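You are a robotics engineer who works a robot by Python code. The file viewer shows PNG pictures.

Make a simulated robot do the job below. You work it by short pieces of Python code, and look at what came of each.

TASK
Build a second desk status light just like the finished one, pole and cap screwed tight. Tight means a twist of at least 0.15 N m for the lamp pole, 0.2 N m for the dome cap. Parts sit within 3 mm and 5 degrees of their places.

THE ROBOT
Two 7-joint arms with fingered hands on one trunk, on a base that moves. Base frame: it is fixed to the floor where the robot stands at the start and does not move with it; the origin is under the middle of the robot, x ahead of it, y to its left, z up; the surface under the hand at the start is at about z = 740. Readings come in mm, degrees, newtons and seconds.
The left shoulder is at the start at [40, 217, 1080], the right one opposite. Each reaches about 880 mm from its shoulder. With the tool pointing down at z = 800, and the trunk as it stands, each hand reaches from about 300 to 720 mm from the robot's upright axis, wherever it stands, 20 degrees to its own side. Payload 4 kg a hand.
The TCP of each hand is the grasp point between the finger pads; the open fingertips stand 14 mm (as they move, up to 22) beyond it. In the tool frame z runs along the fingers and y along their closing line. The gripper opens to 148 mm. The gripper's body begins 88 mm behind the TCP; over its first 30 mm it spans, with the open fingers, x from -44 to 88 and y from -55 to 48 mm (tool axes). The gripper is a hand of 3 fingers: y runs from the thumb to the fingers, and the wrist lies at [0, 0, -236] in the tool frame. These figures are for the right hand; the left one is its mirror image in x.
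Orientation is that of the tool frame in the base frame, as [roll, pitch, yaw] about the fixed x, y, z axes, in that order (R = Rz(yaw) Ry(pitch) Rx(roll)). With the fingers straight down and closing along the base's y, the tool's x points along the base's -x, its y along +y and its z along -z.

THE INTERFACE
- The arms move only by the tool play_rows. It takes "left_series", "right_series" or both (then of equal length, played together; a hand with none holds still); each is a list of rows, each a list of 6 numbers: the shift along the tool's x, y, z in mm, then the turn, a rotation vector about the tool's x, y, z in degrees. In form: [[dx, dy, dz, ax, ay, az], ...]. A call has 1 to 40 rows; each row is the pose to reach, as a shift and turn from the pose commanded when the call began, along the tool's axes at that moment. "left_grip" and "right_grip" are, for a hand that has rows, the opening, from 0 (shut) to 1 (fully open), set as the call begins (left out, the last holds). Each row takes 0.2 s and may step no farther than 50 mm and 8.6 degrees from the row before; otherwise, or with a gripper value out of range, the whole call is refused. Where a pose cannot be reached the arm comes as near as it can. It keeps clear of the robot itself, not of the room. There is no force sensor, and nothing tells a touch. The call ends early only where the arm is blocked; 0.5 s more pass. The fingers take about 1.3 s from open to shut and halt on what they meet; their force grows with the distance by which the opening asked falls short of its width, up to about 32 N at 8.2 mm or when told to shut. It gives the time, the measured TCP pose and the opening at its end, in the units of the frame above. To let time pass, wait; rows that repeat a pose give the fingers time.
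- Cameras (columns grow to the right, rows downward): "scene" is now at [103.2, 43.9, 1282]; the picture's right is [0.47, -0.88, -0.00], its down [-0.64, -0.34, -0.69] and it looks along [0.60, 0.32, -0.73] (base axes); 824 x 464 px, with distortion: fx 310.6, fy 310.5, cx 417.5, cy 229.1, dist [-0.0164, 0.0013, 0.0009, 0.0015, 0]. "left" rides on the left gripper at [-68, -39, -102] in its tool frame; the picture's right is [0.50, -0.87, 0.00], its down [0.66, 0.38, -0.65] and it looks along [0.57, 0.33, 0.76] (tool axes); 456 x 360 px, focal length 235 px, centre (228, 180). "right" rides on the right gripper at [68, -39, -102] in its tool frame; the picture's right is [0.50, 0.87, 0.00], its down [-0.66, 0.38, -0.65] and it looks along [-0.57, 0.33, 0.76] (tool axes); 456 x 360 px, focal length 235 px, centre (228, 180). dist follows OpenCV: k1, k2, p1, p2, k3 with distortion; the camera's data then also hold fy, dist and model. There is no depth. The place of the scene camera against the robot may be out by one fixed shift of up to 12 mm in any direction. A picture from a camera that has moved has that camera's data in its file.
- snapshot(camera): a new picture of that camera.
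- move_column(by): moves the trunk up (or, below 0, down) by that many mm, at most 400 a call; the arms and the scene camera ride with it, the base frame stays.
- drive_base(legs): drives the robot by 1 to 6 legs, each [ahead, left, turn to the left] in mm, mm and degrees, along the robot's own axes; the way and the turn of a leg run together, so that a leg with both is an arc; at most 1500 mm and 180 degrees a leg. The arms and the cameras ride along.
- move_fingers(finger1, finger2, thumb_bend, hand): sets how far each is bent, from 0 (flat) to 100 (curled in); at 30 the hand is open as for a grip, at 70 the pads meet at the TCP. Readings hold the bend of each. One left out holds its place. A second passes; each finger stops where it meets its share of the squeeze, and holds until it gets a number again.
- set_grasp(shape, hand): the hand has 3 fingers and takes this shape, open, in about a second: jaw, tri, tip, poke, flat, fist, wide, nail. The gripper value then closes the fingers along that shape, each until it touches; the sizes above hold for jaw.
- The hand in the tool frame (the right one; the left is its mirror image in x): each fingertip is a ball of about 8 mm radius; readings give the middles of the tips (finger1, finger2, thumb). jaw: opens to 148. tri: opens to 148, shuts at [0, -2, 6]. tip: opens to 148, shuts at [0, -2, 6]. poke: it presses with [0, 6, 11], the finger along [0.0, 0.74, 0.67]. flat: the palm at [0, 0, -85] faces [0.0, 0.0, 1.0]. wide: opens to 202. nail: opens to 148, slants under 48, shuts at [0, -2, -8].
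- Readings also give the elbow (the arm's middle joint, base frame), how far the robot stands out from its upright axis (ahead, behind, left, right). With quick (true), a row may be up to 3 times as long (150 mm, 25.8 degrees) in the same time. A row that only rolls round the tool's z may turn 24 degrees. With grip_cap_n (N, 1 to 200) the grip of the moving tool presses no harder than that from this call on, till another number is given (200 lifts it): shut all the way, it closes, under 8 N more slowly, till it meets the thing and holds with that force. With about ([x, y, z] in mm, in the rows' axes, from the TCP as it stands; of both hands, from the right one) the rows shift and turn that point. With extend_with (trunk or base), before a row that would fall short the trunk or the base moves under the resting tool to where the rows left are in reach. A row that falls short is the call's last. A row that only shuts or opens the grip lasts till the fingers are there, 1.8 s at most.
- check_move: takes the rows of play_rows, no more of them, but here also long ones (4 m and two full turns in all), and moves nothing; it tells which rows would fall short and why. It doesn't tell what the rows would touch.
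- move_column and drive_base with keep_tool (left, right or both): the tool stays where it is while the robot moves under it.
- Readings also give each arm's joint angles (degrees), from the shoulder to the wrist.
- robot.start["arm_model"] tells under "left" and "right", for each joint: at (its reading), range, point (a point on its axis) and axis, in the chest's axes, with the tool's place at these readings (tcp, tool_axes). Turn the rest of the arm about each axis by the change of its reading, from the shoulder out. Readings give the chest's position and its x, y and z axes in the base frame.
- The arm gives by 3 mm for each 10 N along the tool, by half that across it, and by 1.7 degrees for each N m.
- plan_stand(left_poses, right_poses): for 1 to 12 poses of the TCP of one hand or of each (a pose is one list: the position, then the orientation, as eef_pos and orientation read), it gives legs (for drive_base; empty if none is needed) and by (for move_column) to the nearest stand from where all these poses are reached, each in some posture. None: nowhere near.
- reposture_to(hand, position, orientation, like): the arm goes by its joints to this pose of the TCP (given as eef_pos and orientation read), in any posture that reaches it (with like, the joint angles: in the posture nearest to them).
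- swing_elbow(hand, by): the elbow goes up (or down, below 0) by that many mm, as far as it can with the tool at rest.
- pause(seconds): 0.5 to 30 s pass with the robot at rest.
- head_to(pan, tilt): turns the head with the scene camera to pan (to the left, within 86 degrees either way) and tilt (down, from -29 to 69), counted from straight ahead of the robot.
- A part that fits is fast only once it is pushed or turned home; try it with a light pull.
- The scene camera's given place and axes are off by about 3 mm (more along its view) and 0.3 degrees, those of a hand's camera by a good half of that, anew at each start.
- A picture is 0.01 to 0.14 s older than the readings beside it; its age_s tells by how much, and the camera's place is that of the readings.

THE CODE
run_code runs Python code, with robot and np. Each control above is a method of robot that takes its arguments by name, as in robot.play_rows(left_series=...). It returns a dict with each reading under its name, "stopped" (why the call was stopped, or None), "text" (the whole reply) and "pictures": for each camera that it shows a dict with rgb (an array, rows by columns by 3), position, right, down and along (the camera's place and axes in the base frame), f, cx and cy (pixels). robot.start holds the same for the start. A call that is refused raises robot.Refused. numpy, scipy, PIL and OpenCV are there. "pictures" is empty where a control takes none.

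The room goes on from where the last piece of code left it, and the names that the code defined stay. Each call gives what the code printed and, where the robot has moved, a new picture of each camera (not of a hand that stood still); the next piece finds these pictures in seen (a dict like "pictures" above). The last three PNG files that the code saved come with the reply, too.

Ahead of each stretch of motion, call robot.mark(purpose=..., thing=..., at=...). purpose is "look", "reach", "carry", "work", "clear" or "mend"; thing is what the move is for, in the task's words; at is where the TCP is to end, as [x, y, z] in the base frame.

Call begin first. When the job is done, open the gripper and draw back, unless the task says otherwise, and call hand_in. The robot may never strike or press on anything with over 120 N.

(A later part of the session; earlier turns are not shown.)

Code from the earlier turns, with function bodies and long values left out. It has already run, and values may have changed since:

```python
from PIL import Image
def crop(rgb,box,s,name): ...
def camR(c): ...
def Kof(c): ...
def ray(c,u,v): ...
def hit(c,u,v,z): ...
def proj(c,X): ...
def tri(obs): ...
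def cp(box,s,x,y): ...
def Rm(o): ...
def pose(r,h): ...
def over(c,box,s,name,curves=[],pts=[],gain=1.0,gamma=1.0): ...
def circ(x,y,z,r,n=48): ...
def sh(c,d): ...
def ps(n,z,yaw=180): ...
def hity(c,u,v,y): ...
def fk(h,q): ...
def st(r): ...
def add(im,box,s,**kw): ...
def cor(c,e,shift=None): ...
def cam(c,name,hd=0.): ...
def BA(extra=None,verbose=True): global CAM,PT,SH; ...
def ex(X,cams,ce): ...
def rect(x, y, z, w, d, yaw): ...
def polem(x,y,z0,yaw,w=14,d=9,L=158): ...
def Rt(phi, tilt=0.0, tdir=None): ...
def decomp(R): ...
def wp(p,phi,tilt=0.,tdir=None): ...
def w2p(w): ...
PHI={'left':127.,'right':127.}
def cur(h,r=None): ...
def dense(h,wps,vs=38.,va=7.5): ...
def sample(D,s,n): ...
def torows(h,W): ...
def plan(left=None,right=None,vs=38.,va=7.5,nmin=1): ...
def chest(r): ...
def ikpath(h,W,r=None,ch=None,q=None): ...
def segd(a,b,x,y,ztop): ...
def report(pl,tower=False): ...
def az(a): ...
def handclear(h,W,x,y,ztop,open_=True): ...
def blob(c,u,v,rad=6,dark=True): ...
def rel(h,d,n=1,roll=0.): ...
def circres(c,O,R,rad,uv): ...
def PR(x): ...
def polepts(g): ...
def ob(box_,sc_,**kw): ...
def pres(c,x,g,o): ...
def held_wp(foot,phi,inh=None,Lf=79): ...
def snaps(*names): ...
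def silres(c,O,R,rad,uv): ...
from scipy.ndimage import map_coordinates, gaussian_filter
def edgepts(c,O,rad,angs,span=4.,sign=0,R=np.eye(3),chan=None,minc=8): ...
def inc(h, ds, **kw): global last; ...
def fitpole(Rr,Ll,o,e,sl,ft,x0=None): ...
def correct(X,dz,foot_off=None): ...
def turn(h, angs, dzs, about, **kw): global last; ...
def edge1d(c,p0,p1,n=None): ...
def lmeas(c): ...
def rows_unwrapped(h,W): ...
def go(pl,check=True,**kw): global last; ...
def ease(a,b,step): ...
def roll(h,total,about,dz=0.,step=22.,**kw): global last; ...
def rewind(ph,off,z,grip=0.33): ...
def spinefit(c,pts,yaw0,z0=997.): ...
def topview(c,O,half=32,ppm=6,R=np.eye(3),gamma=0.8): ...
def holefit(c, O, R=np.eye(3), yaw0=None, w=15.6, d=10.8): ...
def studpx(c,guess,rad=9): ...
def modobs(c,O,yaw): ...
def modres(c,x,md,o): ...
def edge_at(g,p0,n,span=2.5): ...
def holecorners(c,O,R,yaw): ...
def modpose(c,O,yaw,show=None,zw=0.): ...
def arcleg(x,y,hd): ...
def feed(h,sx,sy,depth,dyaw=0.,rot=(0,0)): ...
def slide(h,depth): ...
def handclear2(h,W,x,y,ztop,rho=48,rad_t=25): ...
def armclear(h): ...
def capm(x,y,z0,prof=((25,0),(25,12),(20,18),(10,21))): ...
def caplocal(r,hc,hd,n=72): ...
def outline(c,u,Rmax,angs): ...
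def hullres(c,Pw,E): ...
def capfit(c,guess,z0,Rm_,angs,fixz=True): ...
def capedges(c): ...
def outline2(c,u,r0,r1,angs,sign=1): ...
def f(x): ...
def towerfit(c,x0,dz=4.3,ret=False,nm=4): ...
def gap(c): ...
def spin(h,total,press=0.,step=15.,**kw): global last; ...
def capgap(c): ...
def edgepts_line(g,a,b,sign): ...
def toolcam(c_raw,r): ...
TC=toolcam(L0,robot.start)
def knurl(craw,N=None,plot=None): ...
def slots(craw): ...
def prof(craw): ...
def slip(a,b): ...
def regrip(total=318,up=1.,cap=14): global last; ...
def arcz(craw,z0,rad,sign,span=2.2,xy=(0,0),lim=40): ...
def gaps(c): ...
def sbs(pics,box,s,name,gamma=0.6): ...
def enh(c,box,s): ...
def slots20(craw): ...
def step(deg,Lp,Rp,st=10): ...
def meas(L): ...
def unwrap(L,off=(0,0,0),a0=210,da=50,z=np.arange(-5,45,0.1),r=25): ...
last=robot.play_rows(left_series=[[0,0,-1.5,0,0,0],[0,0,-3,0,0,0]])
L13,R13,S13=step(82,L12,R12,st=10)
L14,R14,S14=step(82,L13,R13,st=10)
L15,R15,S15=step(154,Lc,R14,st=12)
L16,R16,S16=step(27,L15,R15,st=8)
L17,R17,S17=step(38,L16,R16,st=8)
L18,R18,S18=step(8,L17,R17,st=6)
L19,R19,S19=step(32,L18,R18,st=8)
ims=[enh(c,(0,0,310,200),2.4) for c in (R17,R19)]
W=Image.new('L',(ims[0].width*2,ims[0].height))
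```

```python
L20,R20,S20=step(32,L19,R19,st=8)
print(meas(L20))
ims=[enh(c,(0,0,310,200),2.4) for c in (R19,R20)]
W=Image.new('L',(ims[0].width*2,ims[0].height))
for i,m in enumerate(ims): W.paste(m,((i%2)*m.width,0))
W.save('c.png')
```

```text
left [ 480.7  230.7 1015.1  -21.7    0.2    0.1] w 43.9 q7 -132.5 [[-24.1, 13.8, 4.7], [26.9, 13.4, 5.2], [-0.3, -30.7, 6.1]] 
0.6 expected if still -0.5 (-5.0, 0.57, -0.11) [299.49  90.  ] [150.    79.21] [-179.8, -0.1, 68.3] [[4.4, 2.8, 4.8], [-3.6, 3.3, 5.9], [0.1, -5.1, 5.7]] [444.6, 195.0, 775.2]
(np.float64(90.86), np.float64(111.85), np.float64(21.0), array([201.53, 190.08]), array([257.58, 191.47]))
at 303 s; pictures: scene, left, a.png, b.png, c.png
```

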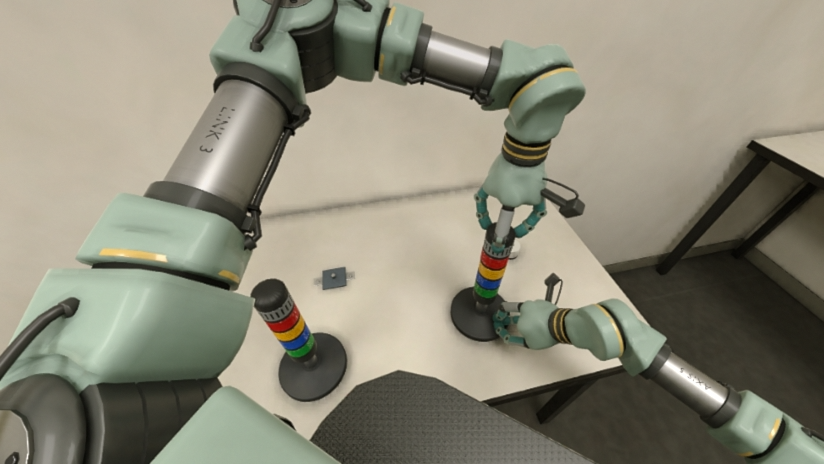

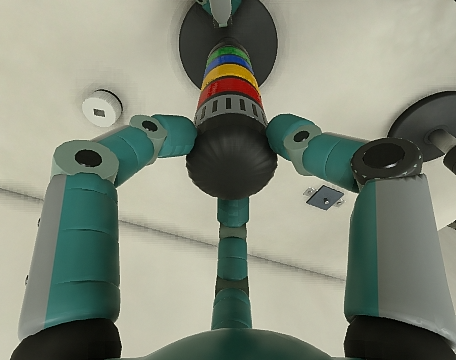

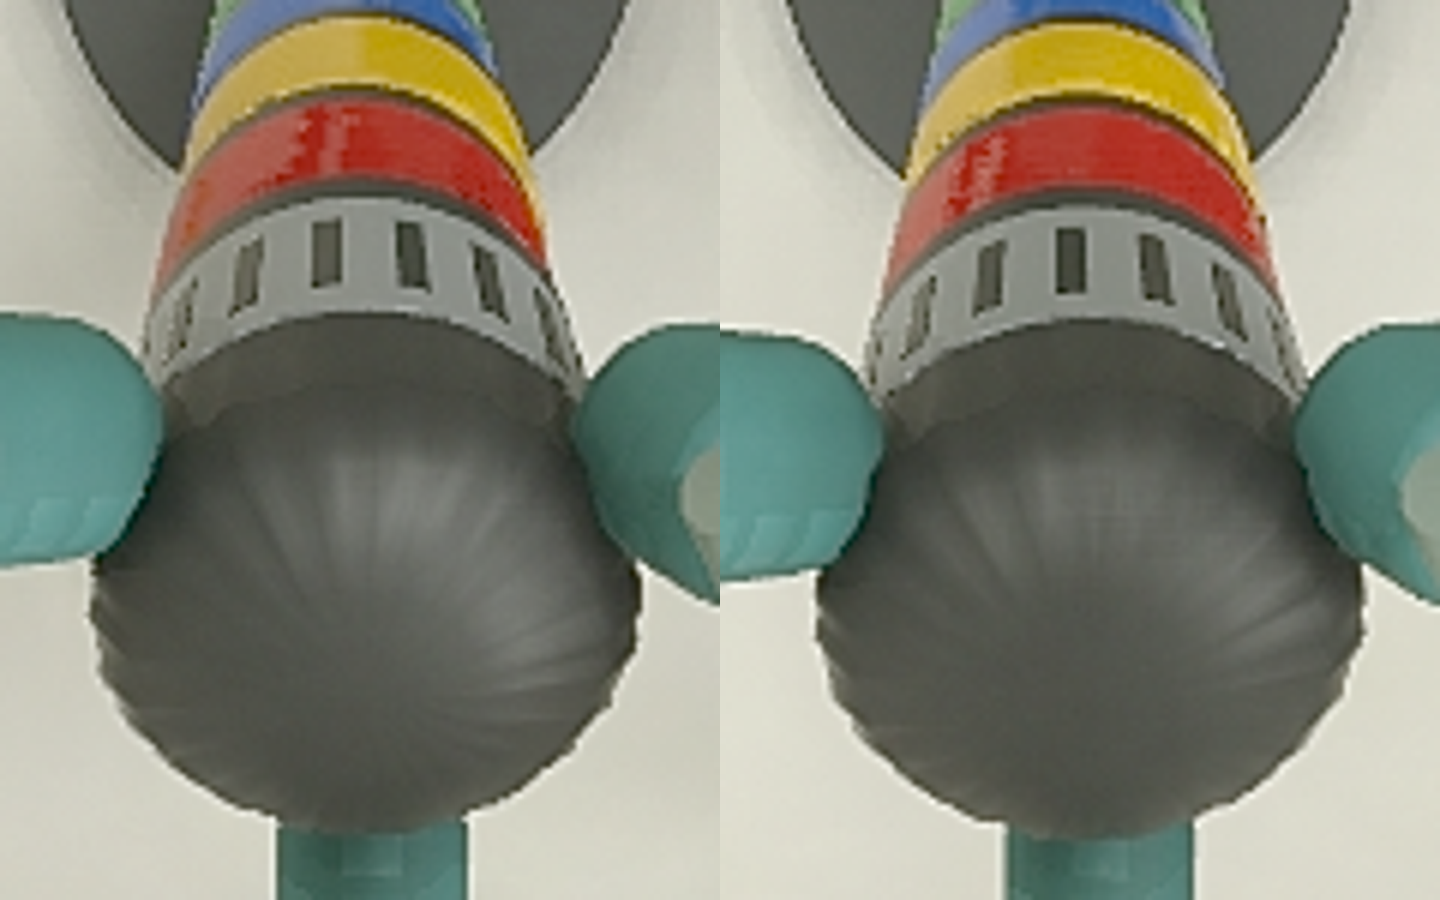

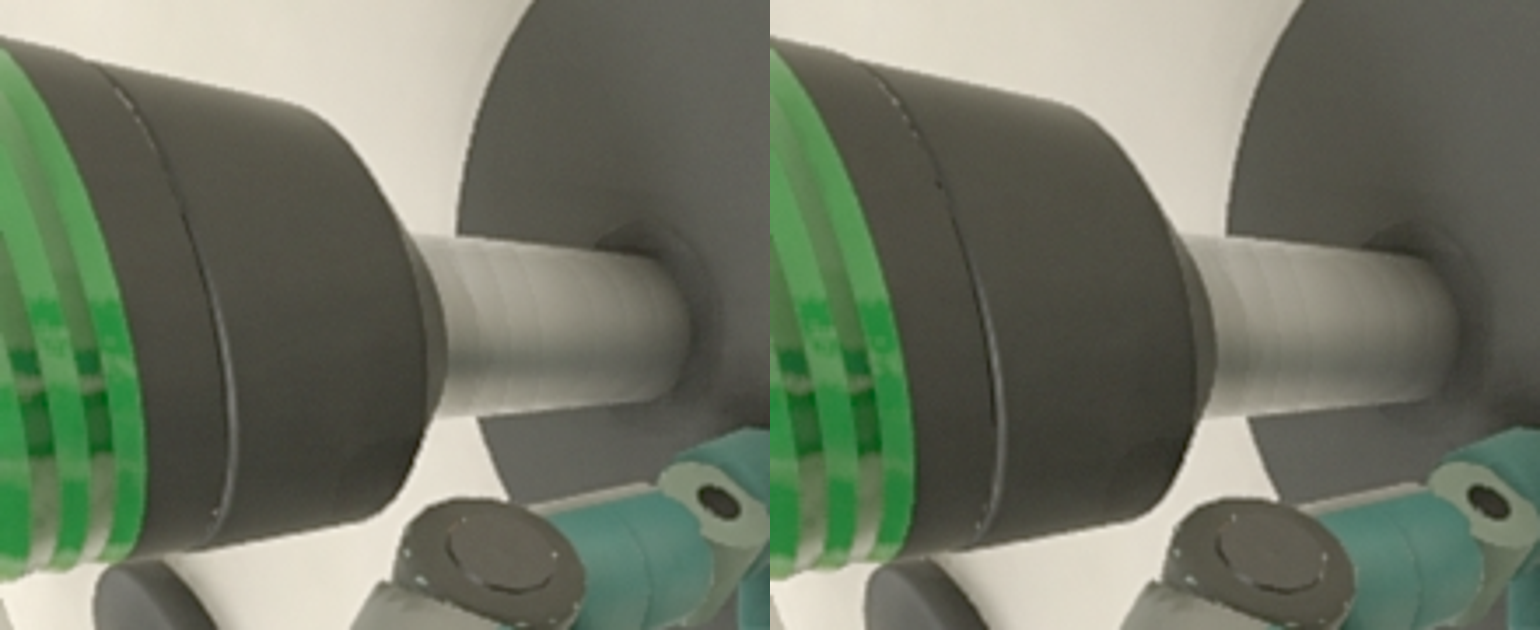

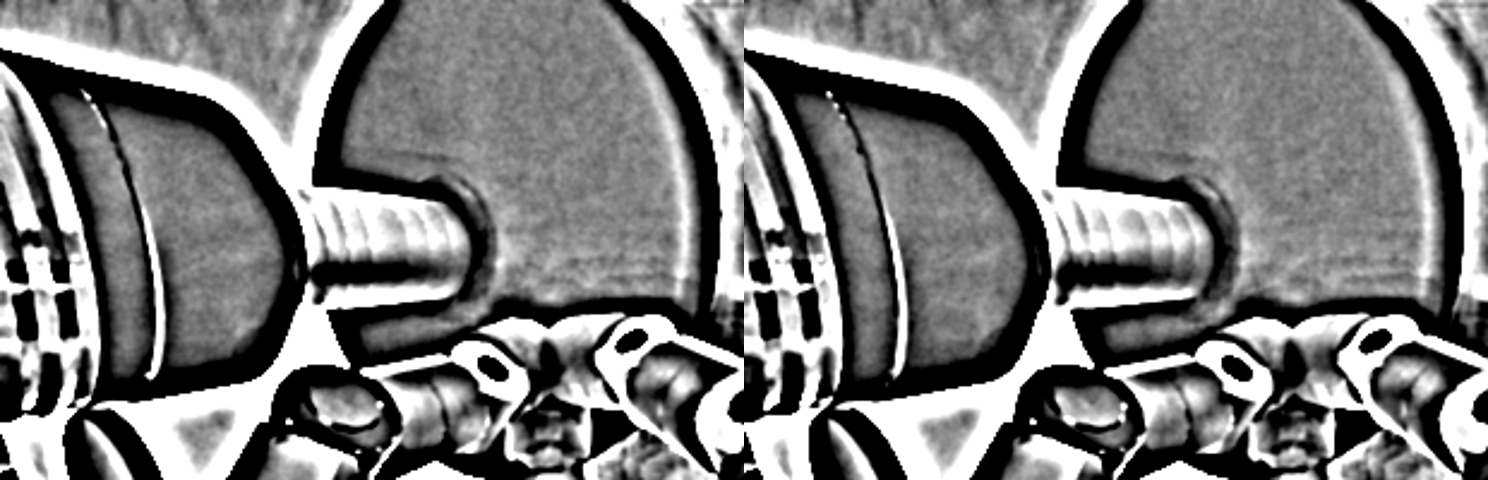

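```python
def domeprof(L):
    c=dict(TC); c['rgb']=L['rgb']; g=L['rgb'].astype(float).mean(2)
    a=np.radians(np.arange(210-100,210+100,0.5))
    out=[]
    for r,z in ((21,-2.0),(19.5,-3.2),(18,-4.0),(16,-4.8)):
        out.append(map_coordinates(g,proj(c,np.c_[r*np.cos(a),r*np.sin(a),0*a+z+DZ]).T[::-1],order=1))
    v=np.mean(out,0); return (gaussian_filter(v,2)-gaussian_filter(v,14))/gaussian_filter(v,14),v
DZ=0
c=dict(TC); c['rgb']=L20['rgb']
a=np.radians(np.arange(110,310,2.))
over(c,(170,90,290,210),7,'a.png',curves=[np.c_[r*np.cos(a),r*np.sin(a),0*a+z] for r,z in ((21,-2),(16,-4.8))],gamma=0.6)
def dshift(A,B):
    p,q=domeprof(A)[0],domeprof(B)[0]; ks=np.arange(-90,91)
    cc=np.array([np.corrcoef(p[100:-100],q[100+k:len(q)-100+k])[0,1] for k in ks]); o=np.argsort(-cc)
    pk=[(ks[i]*0.5,round(cc[i],2)) for i in o if 0<i<len(cc)-1 and cc[i]>=cc[i-1] and cc[i]>=cc[i+1]][:3]
    return [(float(x),float(y)) for x,y in pk]
for A,B in (('L1','L2'),('L2','L3'),('L13','L14'),('L16','L17'),('L17','L18'),('L18','L19'),('L19','L20')): print(A,B,dshift(globals()[A],globals()[B]))
Image.fromarray(np.clip(128+2500*np.vstack([np.tile(domeprof(x)[0],(40,1)) for x in (L16,L17,L18,L19,L20)]),0,255).astype(np.uint8)).resize((1200,600)).save('b.png')
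```

```text
L1 L2 [(0.0, 0.9), (-15.5, 0.66), (16.5, 0.5)]
L2 L3 [(0.0, 0.93), (-15.0, 0.76), (15.5, 0.43)]
L13 L14 [(-30.0, 0.82), (-15.0, 0.69), (-44.5, 0.45)]
L16 L17 [(0.0, 0.73), (-15.5, 0.4), (-33.0, 0.31)]
L17 L18 [(0.5, 0.94), (-14.0, 0.55), (14.5, 0.46)]
L18 L19 [(-1.0, 0.85), (-16.0, 0.66), (13.5, 0.3)]
L19 L20 [(-4.5, 0.88), (-20.5, 0.69), (12.5, 0.41)]
at 303 s; pictures: a.png, b.png
```

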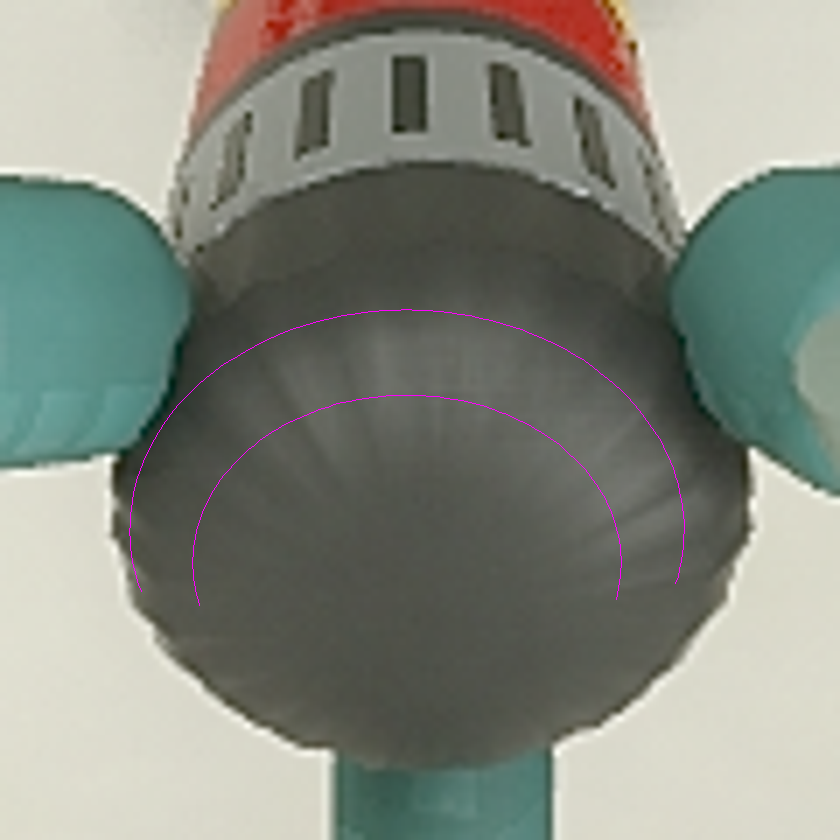

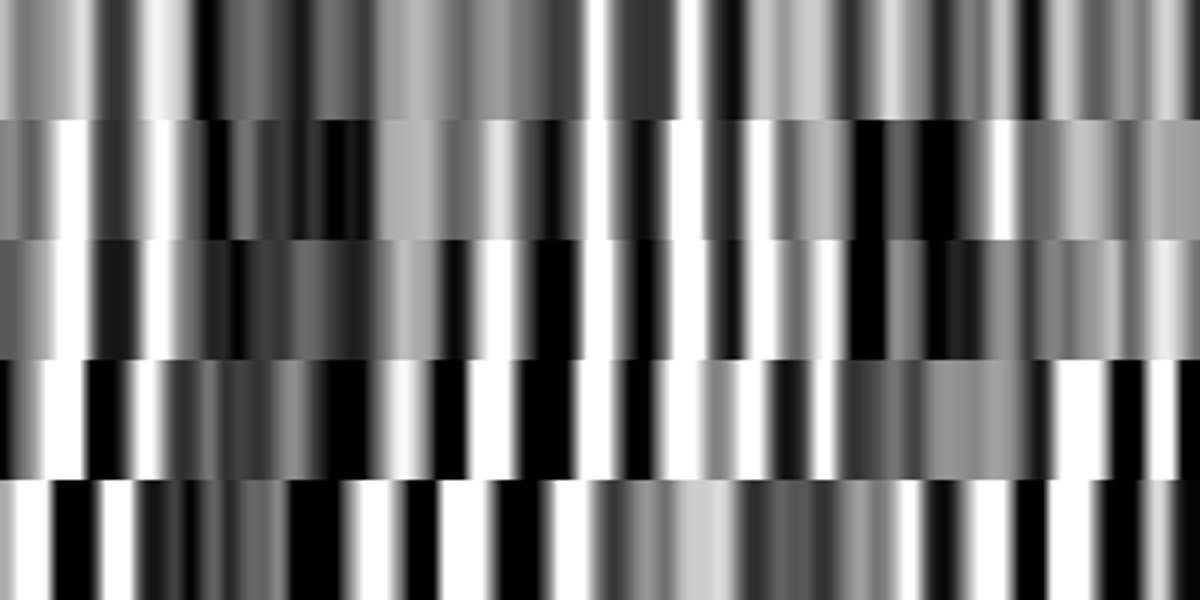

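```python
L21,R21,S21=step(7,L20,R20,st=5)
print(dshift(L20,L21),meas(L21),PHI)
ims=[enh(c,(0,0,310,200),2.4) for c in (R20,R21)]
W=Image.new('L',(ims[0].width*2,ims[0].height))
for i,m in enumerate(ims): W.paste(m,((i%2)*m.width,0))
W.save('c.png')
```

```text
left [ 480.5  230.7 1015.2  -28.3    0.1   -0. ] w 44.3 q7 -139.1 [[-24.1, 13.8, 4.7], [26.9, 13.4, 5.2], [-0.3, -30.7, 6.1]] 
-5.9 expected if still -6.4 (-2.0, 0.73, 0.57) [299.5  90. ] [150.    79.17] [-180.0, -0.1, 61.7] [[6.1, 2.8, 5.1], [-3.6, 3.3, 5.9], [0.1, -5.1, 5.7]] [444.6, 195.1, 775.2]
[(-1.5, 0.98), (-18.5, 0.52), (15.5, 0.5)] (np.float64(90.88), np.float64(111.18), np.float64(20.29), array([201.58, 190.02]), array([257.58, 191.47])) {'left': np.float64(-29.499999999999943), 'right': np.float64(225.0)}
at 305 s; pictures: scene, left, a.png, b.png, c.png
```

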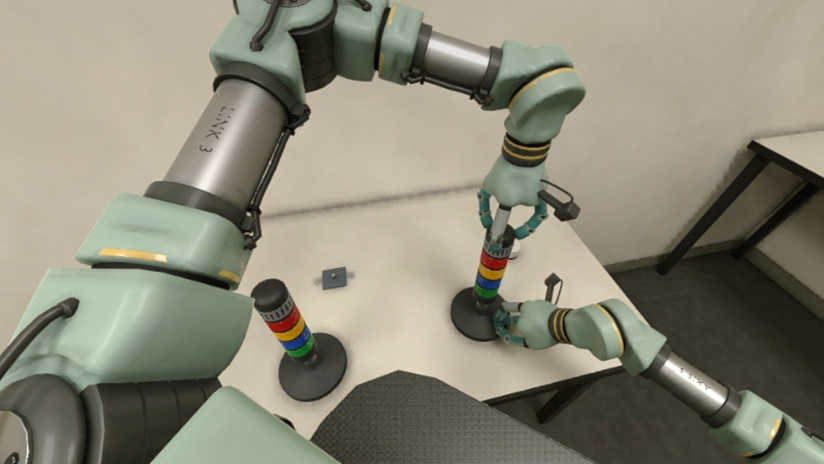

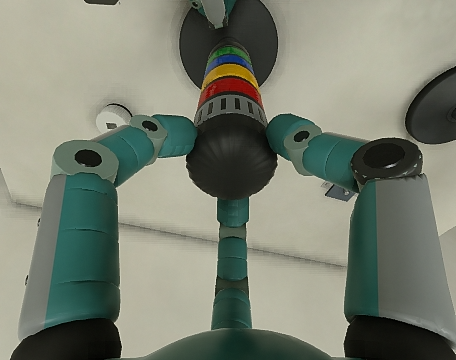

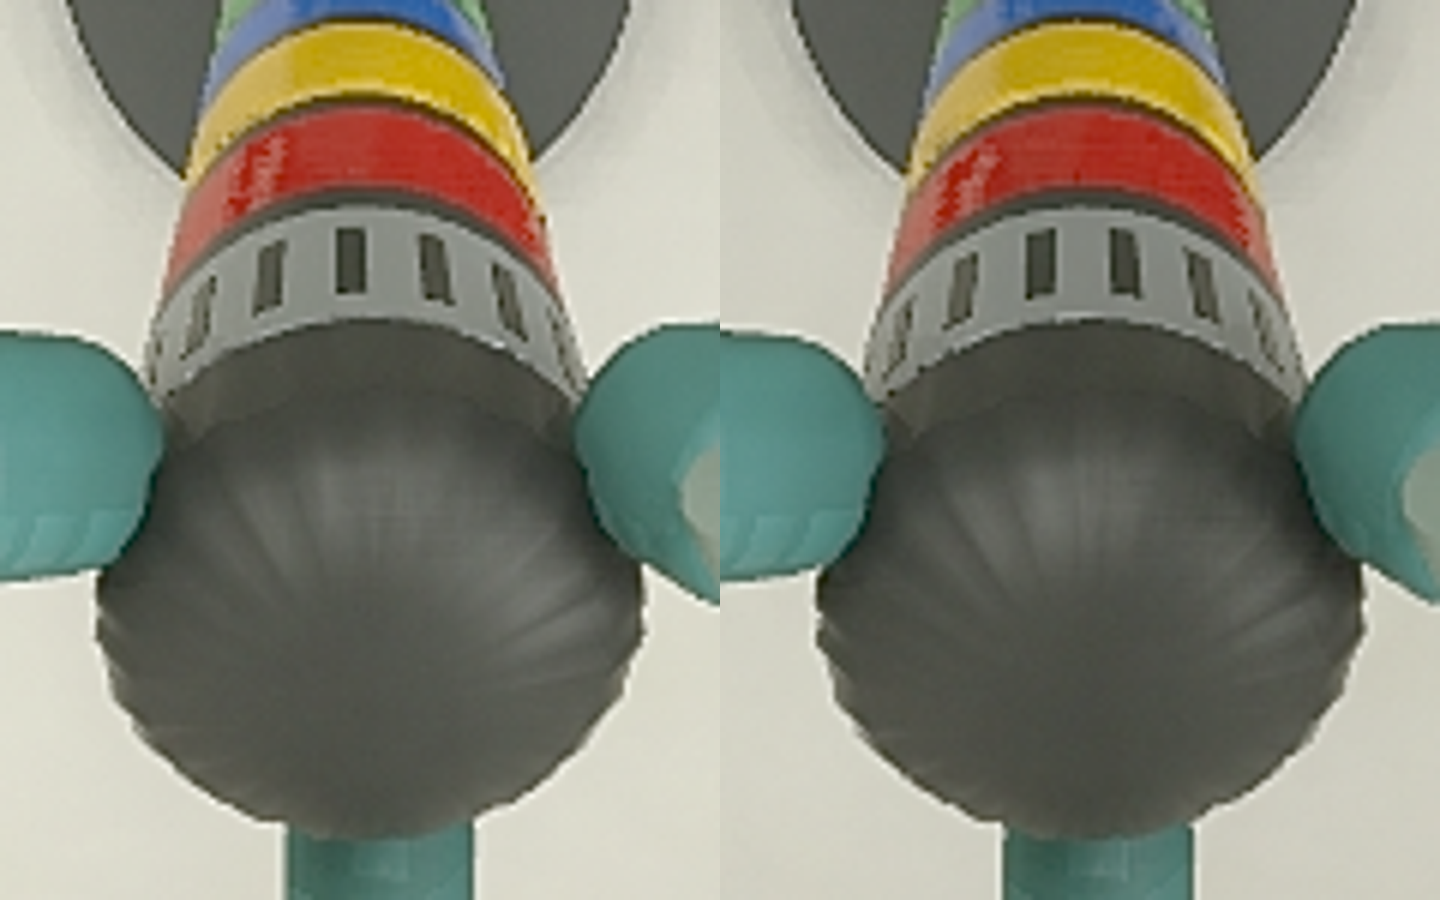

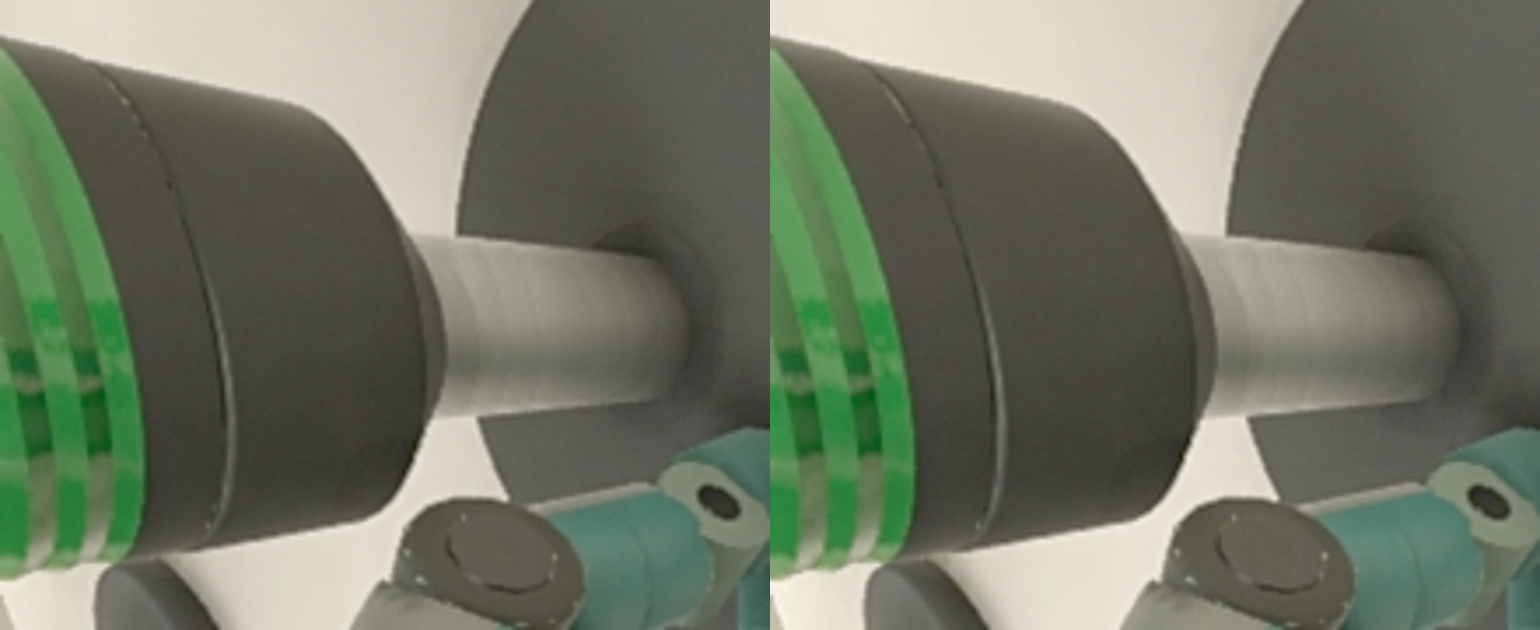

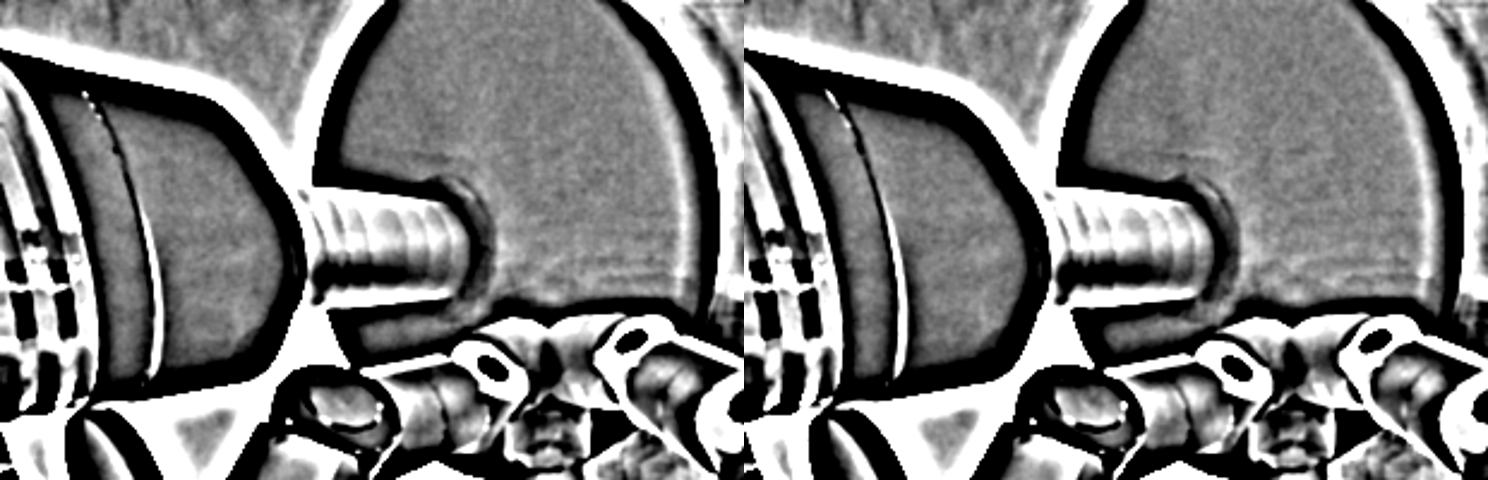

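```python
L22,R22,S22=step(13,L21,R21,st=6)
print(dshift(L21,L22),meas(L22),PHI)
ims=[enh(c,(0,0,310,200),2.4) for c in (R21,R22)]
W=Image.new('L',(ims[0].width*2,ims[0].height))
for i,m in enumerate(ims): W.paste(m,((i%2)*m.width,0))
W.save('c.png')
```

```text
left [ 481.   231.4 1016.6  -41.2    0.2   -0.1] w 43.7 q7 -152.0 [[-23.5, 16.1, 5.4], [24.3, 13.1, 4.7], [-0.3, -30.7, 6.1]] 
-1.2 expected if still -0.9 (-1.0, 0.41, 0.39) [299.54  90.  ] [150.    79.15] [-179.9, -0.2, 48.8] [[6.1, 2.8, 5.1], [-3.6, 3.3, 5.9], [0.1, -5.1, 5.7]] [444.6, 195.1, 775.2]
[(-8.5, 0.85), (8.0, 0.62), (24.0, 0.37)] (np.float64(91.18), np.float64(109.51), np.float64(18.33), array([202.82, 188.47]), array([256.03, 189.54])) {'left': np.float64(-42.49999999999994), 'right': np.float64(225.0)}
at 306 s; pictures: scene, left, a.png, b.png, c.png
```

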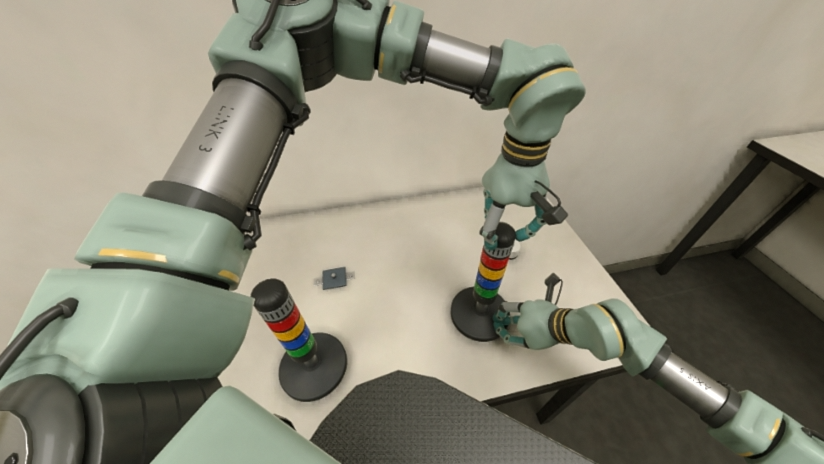

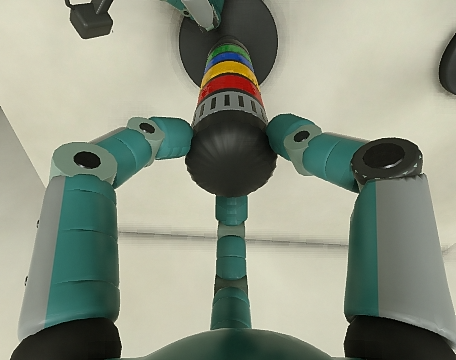

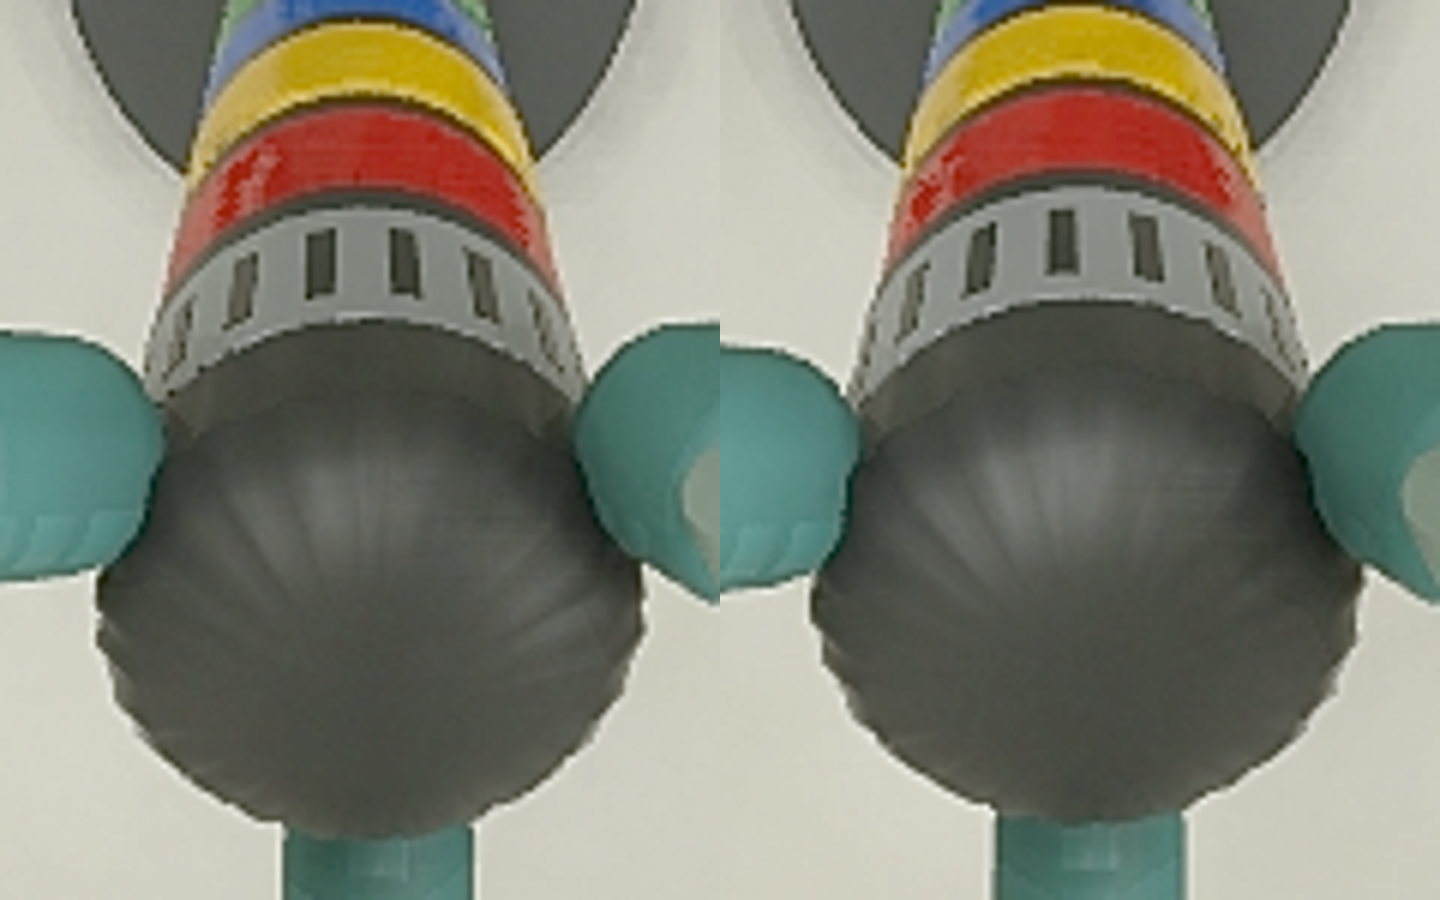

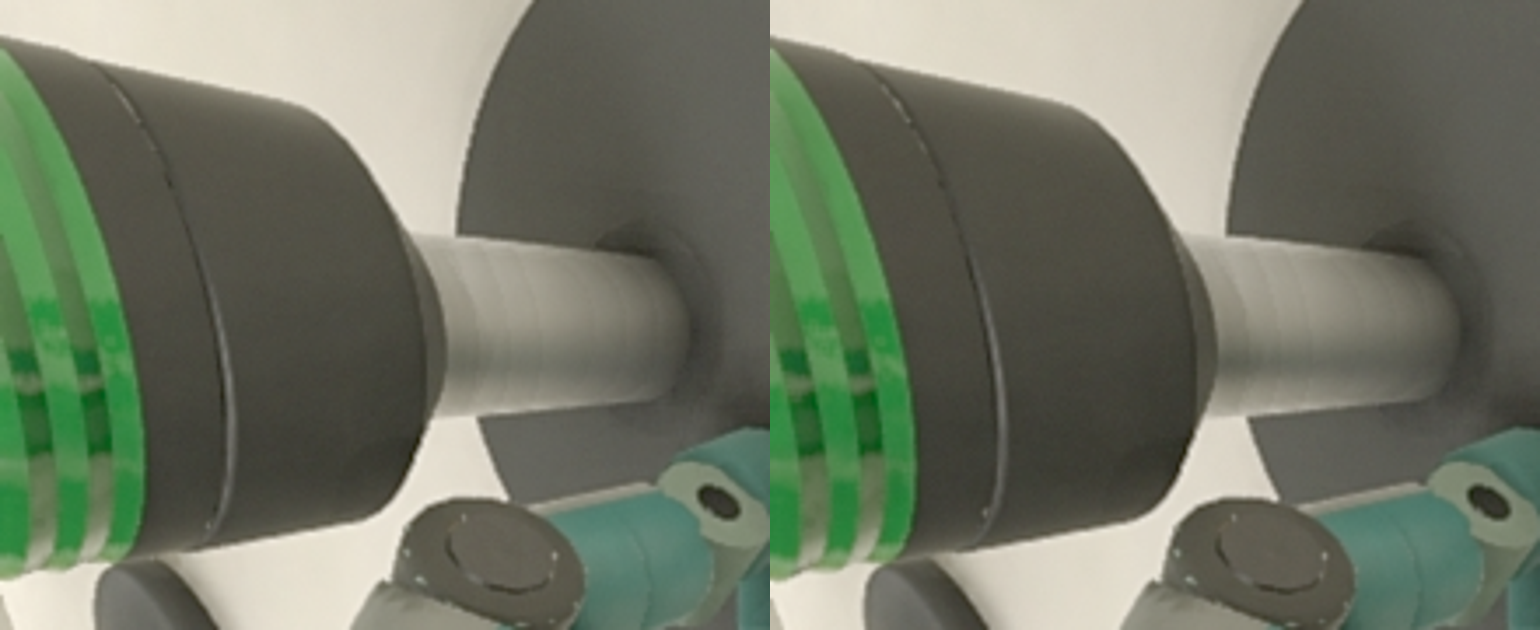

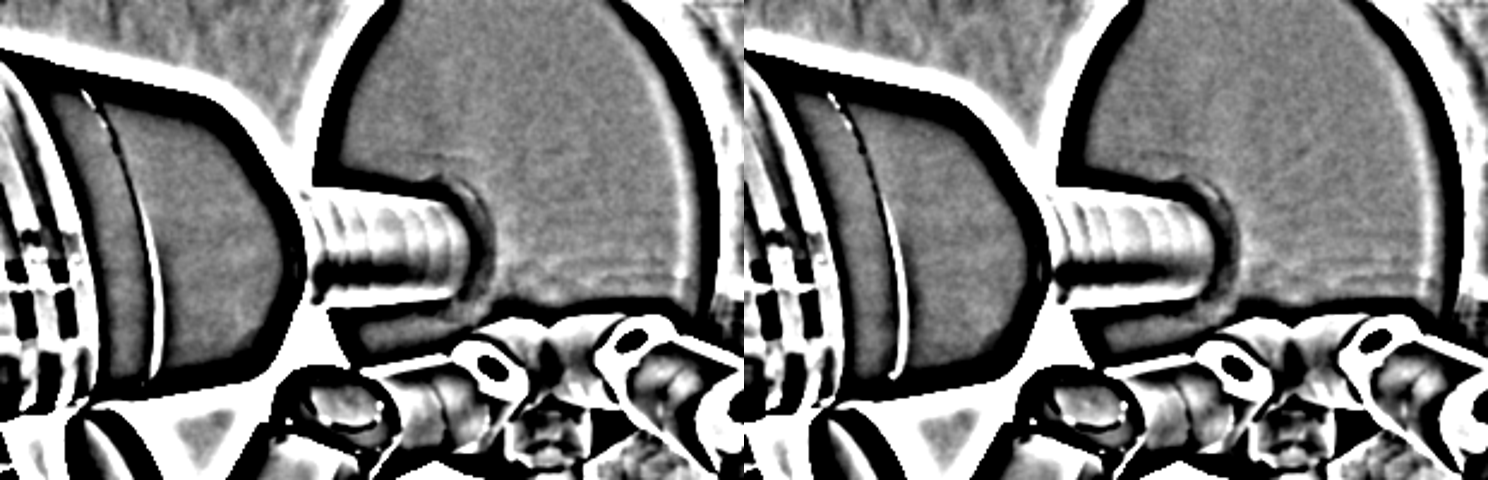

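```python
robot.mark(purpose="clear",thing="dome cap",at=[481,232,1016])
y0=last['left_orientation'][2]; q0=last['left_joint angles'][6]
last=robot.play_rows(left_series=[[0,0,0,0,0,0]],left_grip=0.6)
L23,R23,S23=snaps('left','right','scene')
print(y0,last['left_orientation'],q0,last['left_joint angles'][6],cur('left').round(1),slots20(L22),slots20(L23),dshift(L22,L23),meas(L23))
sbs([L22,L23],(170,60,290,210),6,'a.png')
```

```text
48.8 [-180.0, -0.3, 47.6] -152.0 -153.1 [ 480.7  231.2 1018.   -42.4    0.2   -0.2] -1.2 -3.1 [(-1.5, 0.95), (13.5, 0.46), (-16.5, 0.43)] (np.float64(91.85), np.float64(109.29), np.float64(17.43), array([203.38, 187.77]), array([255.45, 188.81]))
at 308 s; pictures: scene, left, a.png
```

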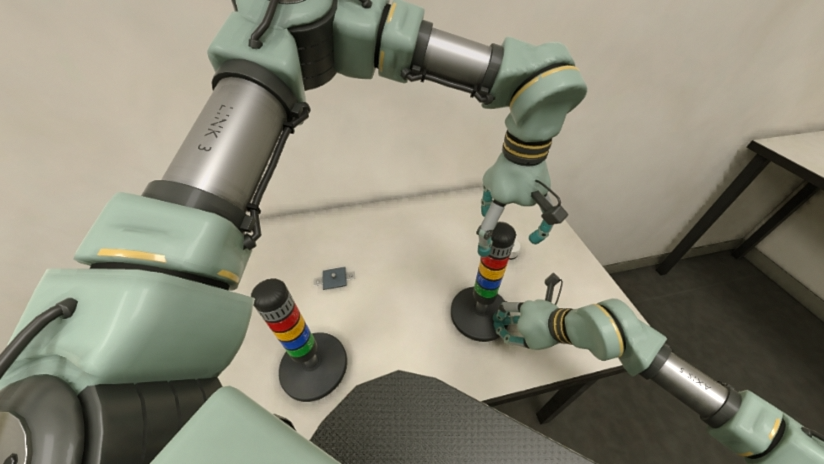

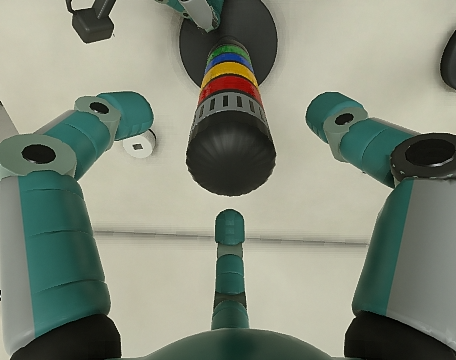

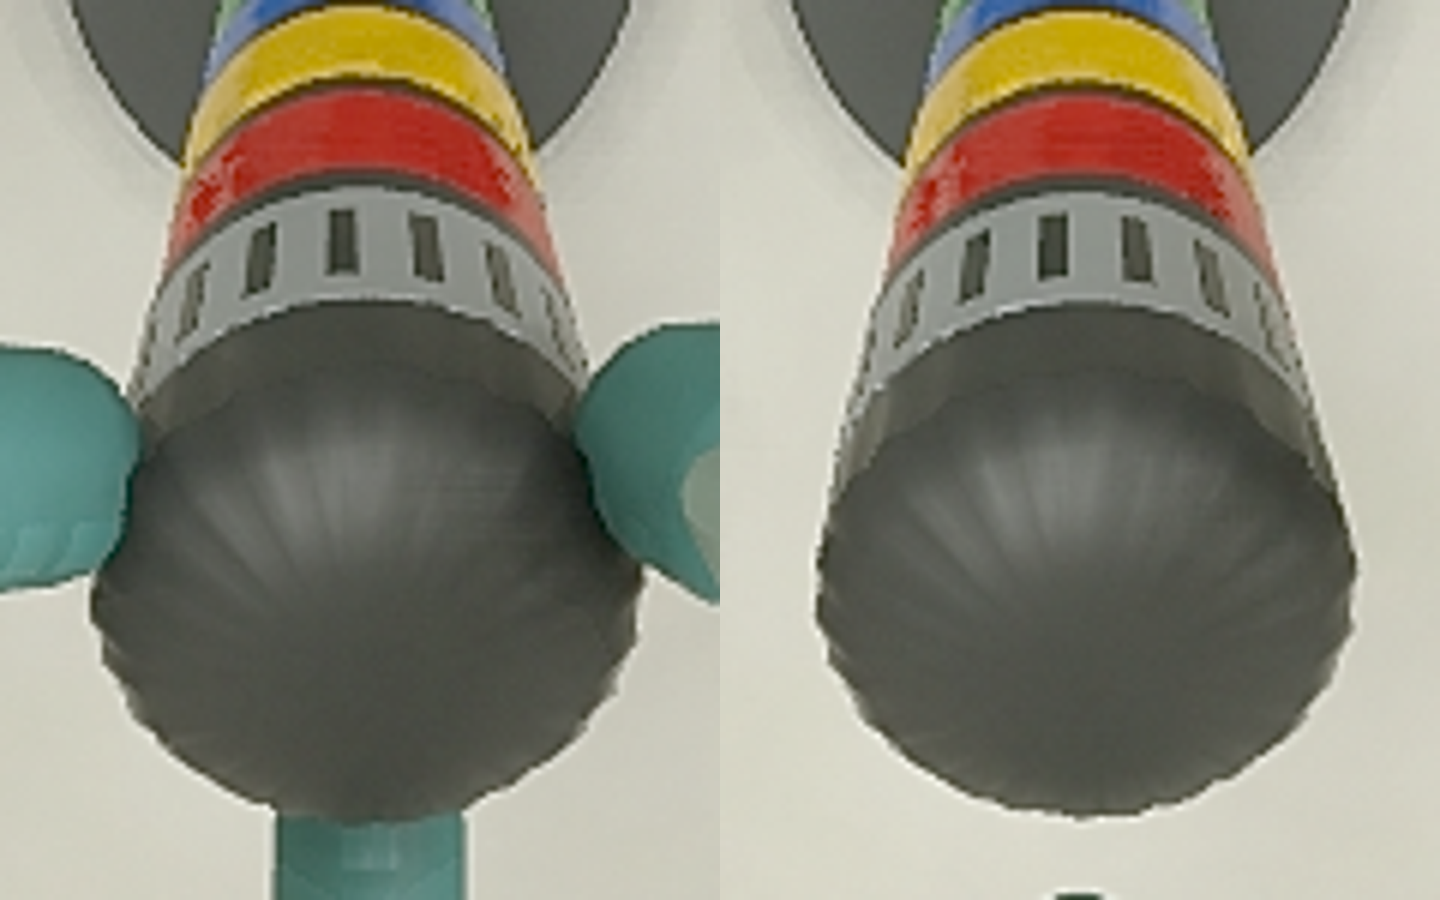

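```python
robot.mark(purpose="clear",thing="desk status light",at=[481,232,1120])
lp=cur('left'); rp=cur('right'); print(lp,rp)
zr=pose(last,'right')[1][:,2]
pl=plan(left=[wp([lp[0],lp[1],1065],-42.5)],right=[wp(rp[:3]-zr*55,225,40)],vs=22)
report(pl)
go(pl)
pl=plan(left=[wp([lp[0]-10,lp[1]+10,1120],-42.5)],right=[wp(rp[:3]-zr*150,225,40)],vs=25)
report(pl)
```

```text
[ 480.7   231.2  1018.    -42.4     0.22   -0.2 ] [444.6  195.1  775.2  225.04  28.58 -28.7 ]
left 5 q [ 119.   22. -112.   94.  -92.   94. -159.] elbow [ 464.  507. 1341.] err 0.0 to model (upper,fore,hand) [241. 333. 384.] to tower [402. 246.]
right 5 q [  55.   33.  -77.  108. -135.   61.  -18.] elbow [  92. -110. 1002.] err 0.0 to model (upper,fore,hand) [621. 513. 413.] to tower [480. 206.]
every row is in reach
left fingertips at the last pose, as now bent (base frame): [[470.0, 181.0, 1058.0], [531.0, 247.0, 1058.0], [443.0, 267.0, 1058.0]]
right fingertips at the last pose, as now bent (base frame): [[424.0, 165.0, 805.0], [417.0, 173.0, 804.0], [425.0, 174.0, 809.0]]
left at [ 480.3  231.2 1064.7  -42.4   -0.1   -0.1] err [-0.4  0.  -0.3  0.1 -0.1 -0.1] w 87.7 q [119.3, 22.2, -111.5, 95.6, -92.1, 94.1, -157.3] elbow [464.4, 512.6, 1340.0]
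right at [417.8 168.6 810.3 224.9  28.  -28. ] err [-1.5 -1.3 -6.7 -0.1 -0.3  0.3] w 0.0 q [54.6, 33.6, -77.2, 108.8, -135.7, 61.1, -17.8] elbow [91.3, -108.7, 1001.6]
left 6 q [ 125.   22. -111.   93.  -89.  100. -163.] elbow [ 448.  519. 1372.] err 0.0 to model (upper,fore,hand) [250. 351. 385.] to tower [419. 291.]
right 6 q [  61.   44.  -73.  120. -127.   66.  -19.] elbow [  50. -153. 1049.] err 0.0 to model (upper,fore,hand) [621. 541. 435.] to tower [508. 242.]
every row is in reach
left fingertips at the last pose, as now bent (base frame): [[461.0, 191.0, 1113.0], [521.0, 257.0, 1113.0], [434.0, 277.0, 1114.0]]
right fingertips at the last pose, as now bent (base frame): [[382.0, 123.0, 884.0], [375.0, 130.0, 883.0], [382.0, 132.0, 888.0]]
at 309 s; pictures: scene, right, left
```

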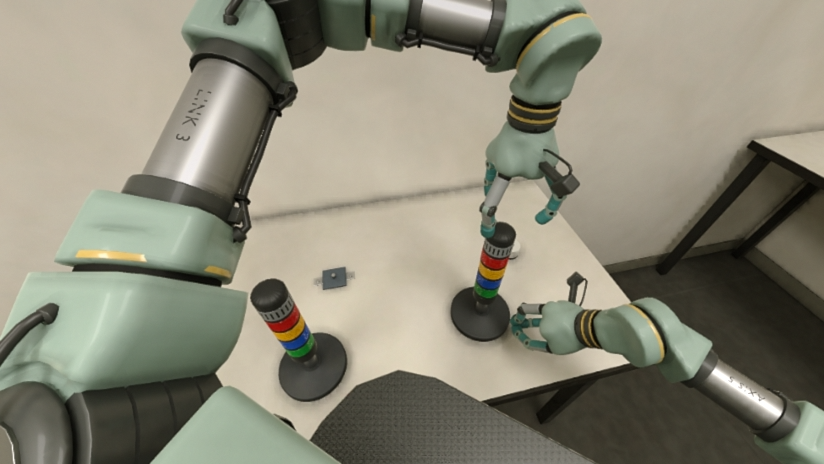

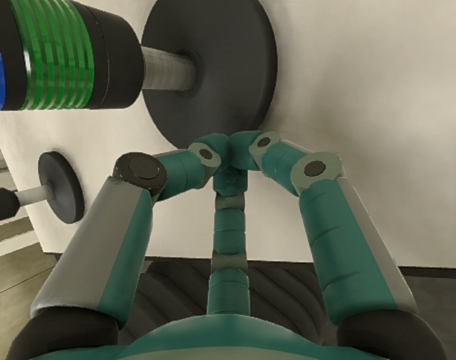

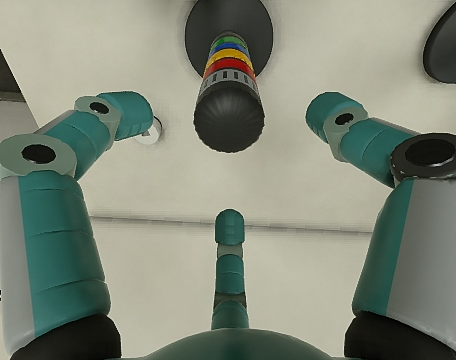

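```python
go(pl,right_grip=0.7,left_grip=0.8)
Lf,Rf,Sf=snaps('left','right','scene')
over(Sf,(230,190,570,420),4.5,'a.png',gamma=0.8)
over(Rf,(0,0,456,360),3,'b.png',gamma=0.7)
print({k:v for k,v in Sf.items() if k!='rgb'})
```

```text
left at [ 473.   241.4 1120.   -42.4   -0.2    0.3] err [ 2.3  0.2  0.   0.1 -0.2  0.3] w 117.4 q [125.1, 22.8, -110.2, 94.0, -88.9, 100.4, -162.3] elbow [450.3, 522.0, 1376.4]
right at [375.5 125.4 890.3 225.   28.4 -28.4] err [-0.1 -1.   1.   0.   0.1 -0.1] w 100.0 q [60.4, 44.9, -72.9, 121.0, -127.6, 66.1, -19.1] elbow [46.8, -150.8, 1053.3]
{'position': array([ 114.9,  370.4, 1385.2]), 'right': array([ 0.01, -1.  , -0.  ]), 'down': array([-0.71, -0.  , -0.7 ]), 'along': array([ 0.7 ,  0.01, -0.71]), 'f': 310.6, 'cx': 417.5, 'cy': 229.1, 'fy': 310.5, 'dist': array([-0.02,  0.  ,  0.  ,  0.  ,  0.  ]), 'model': 'radial', 'age_s': 0.035}
at 311 s; pictures: scene, right, left, a.png, b.png
```

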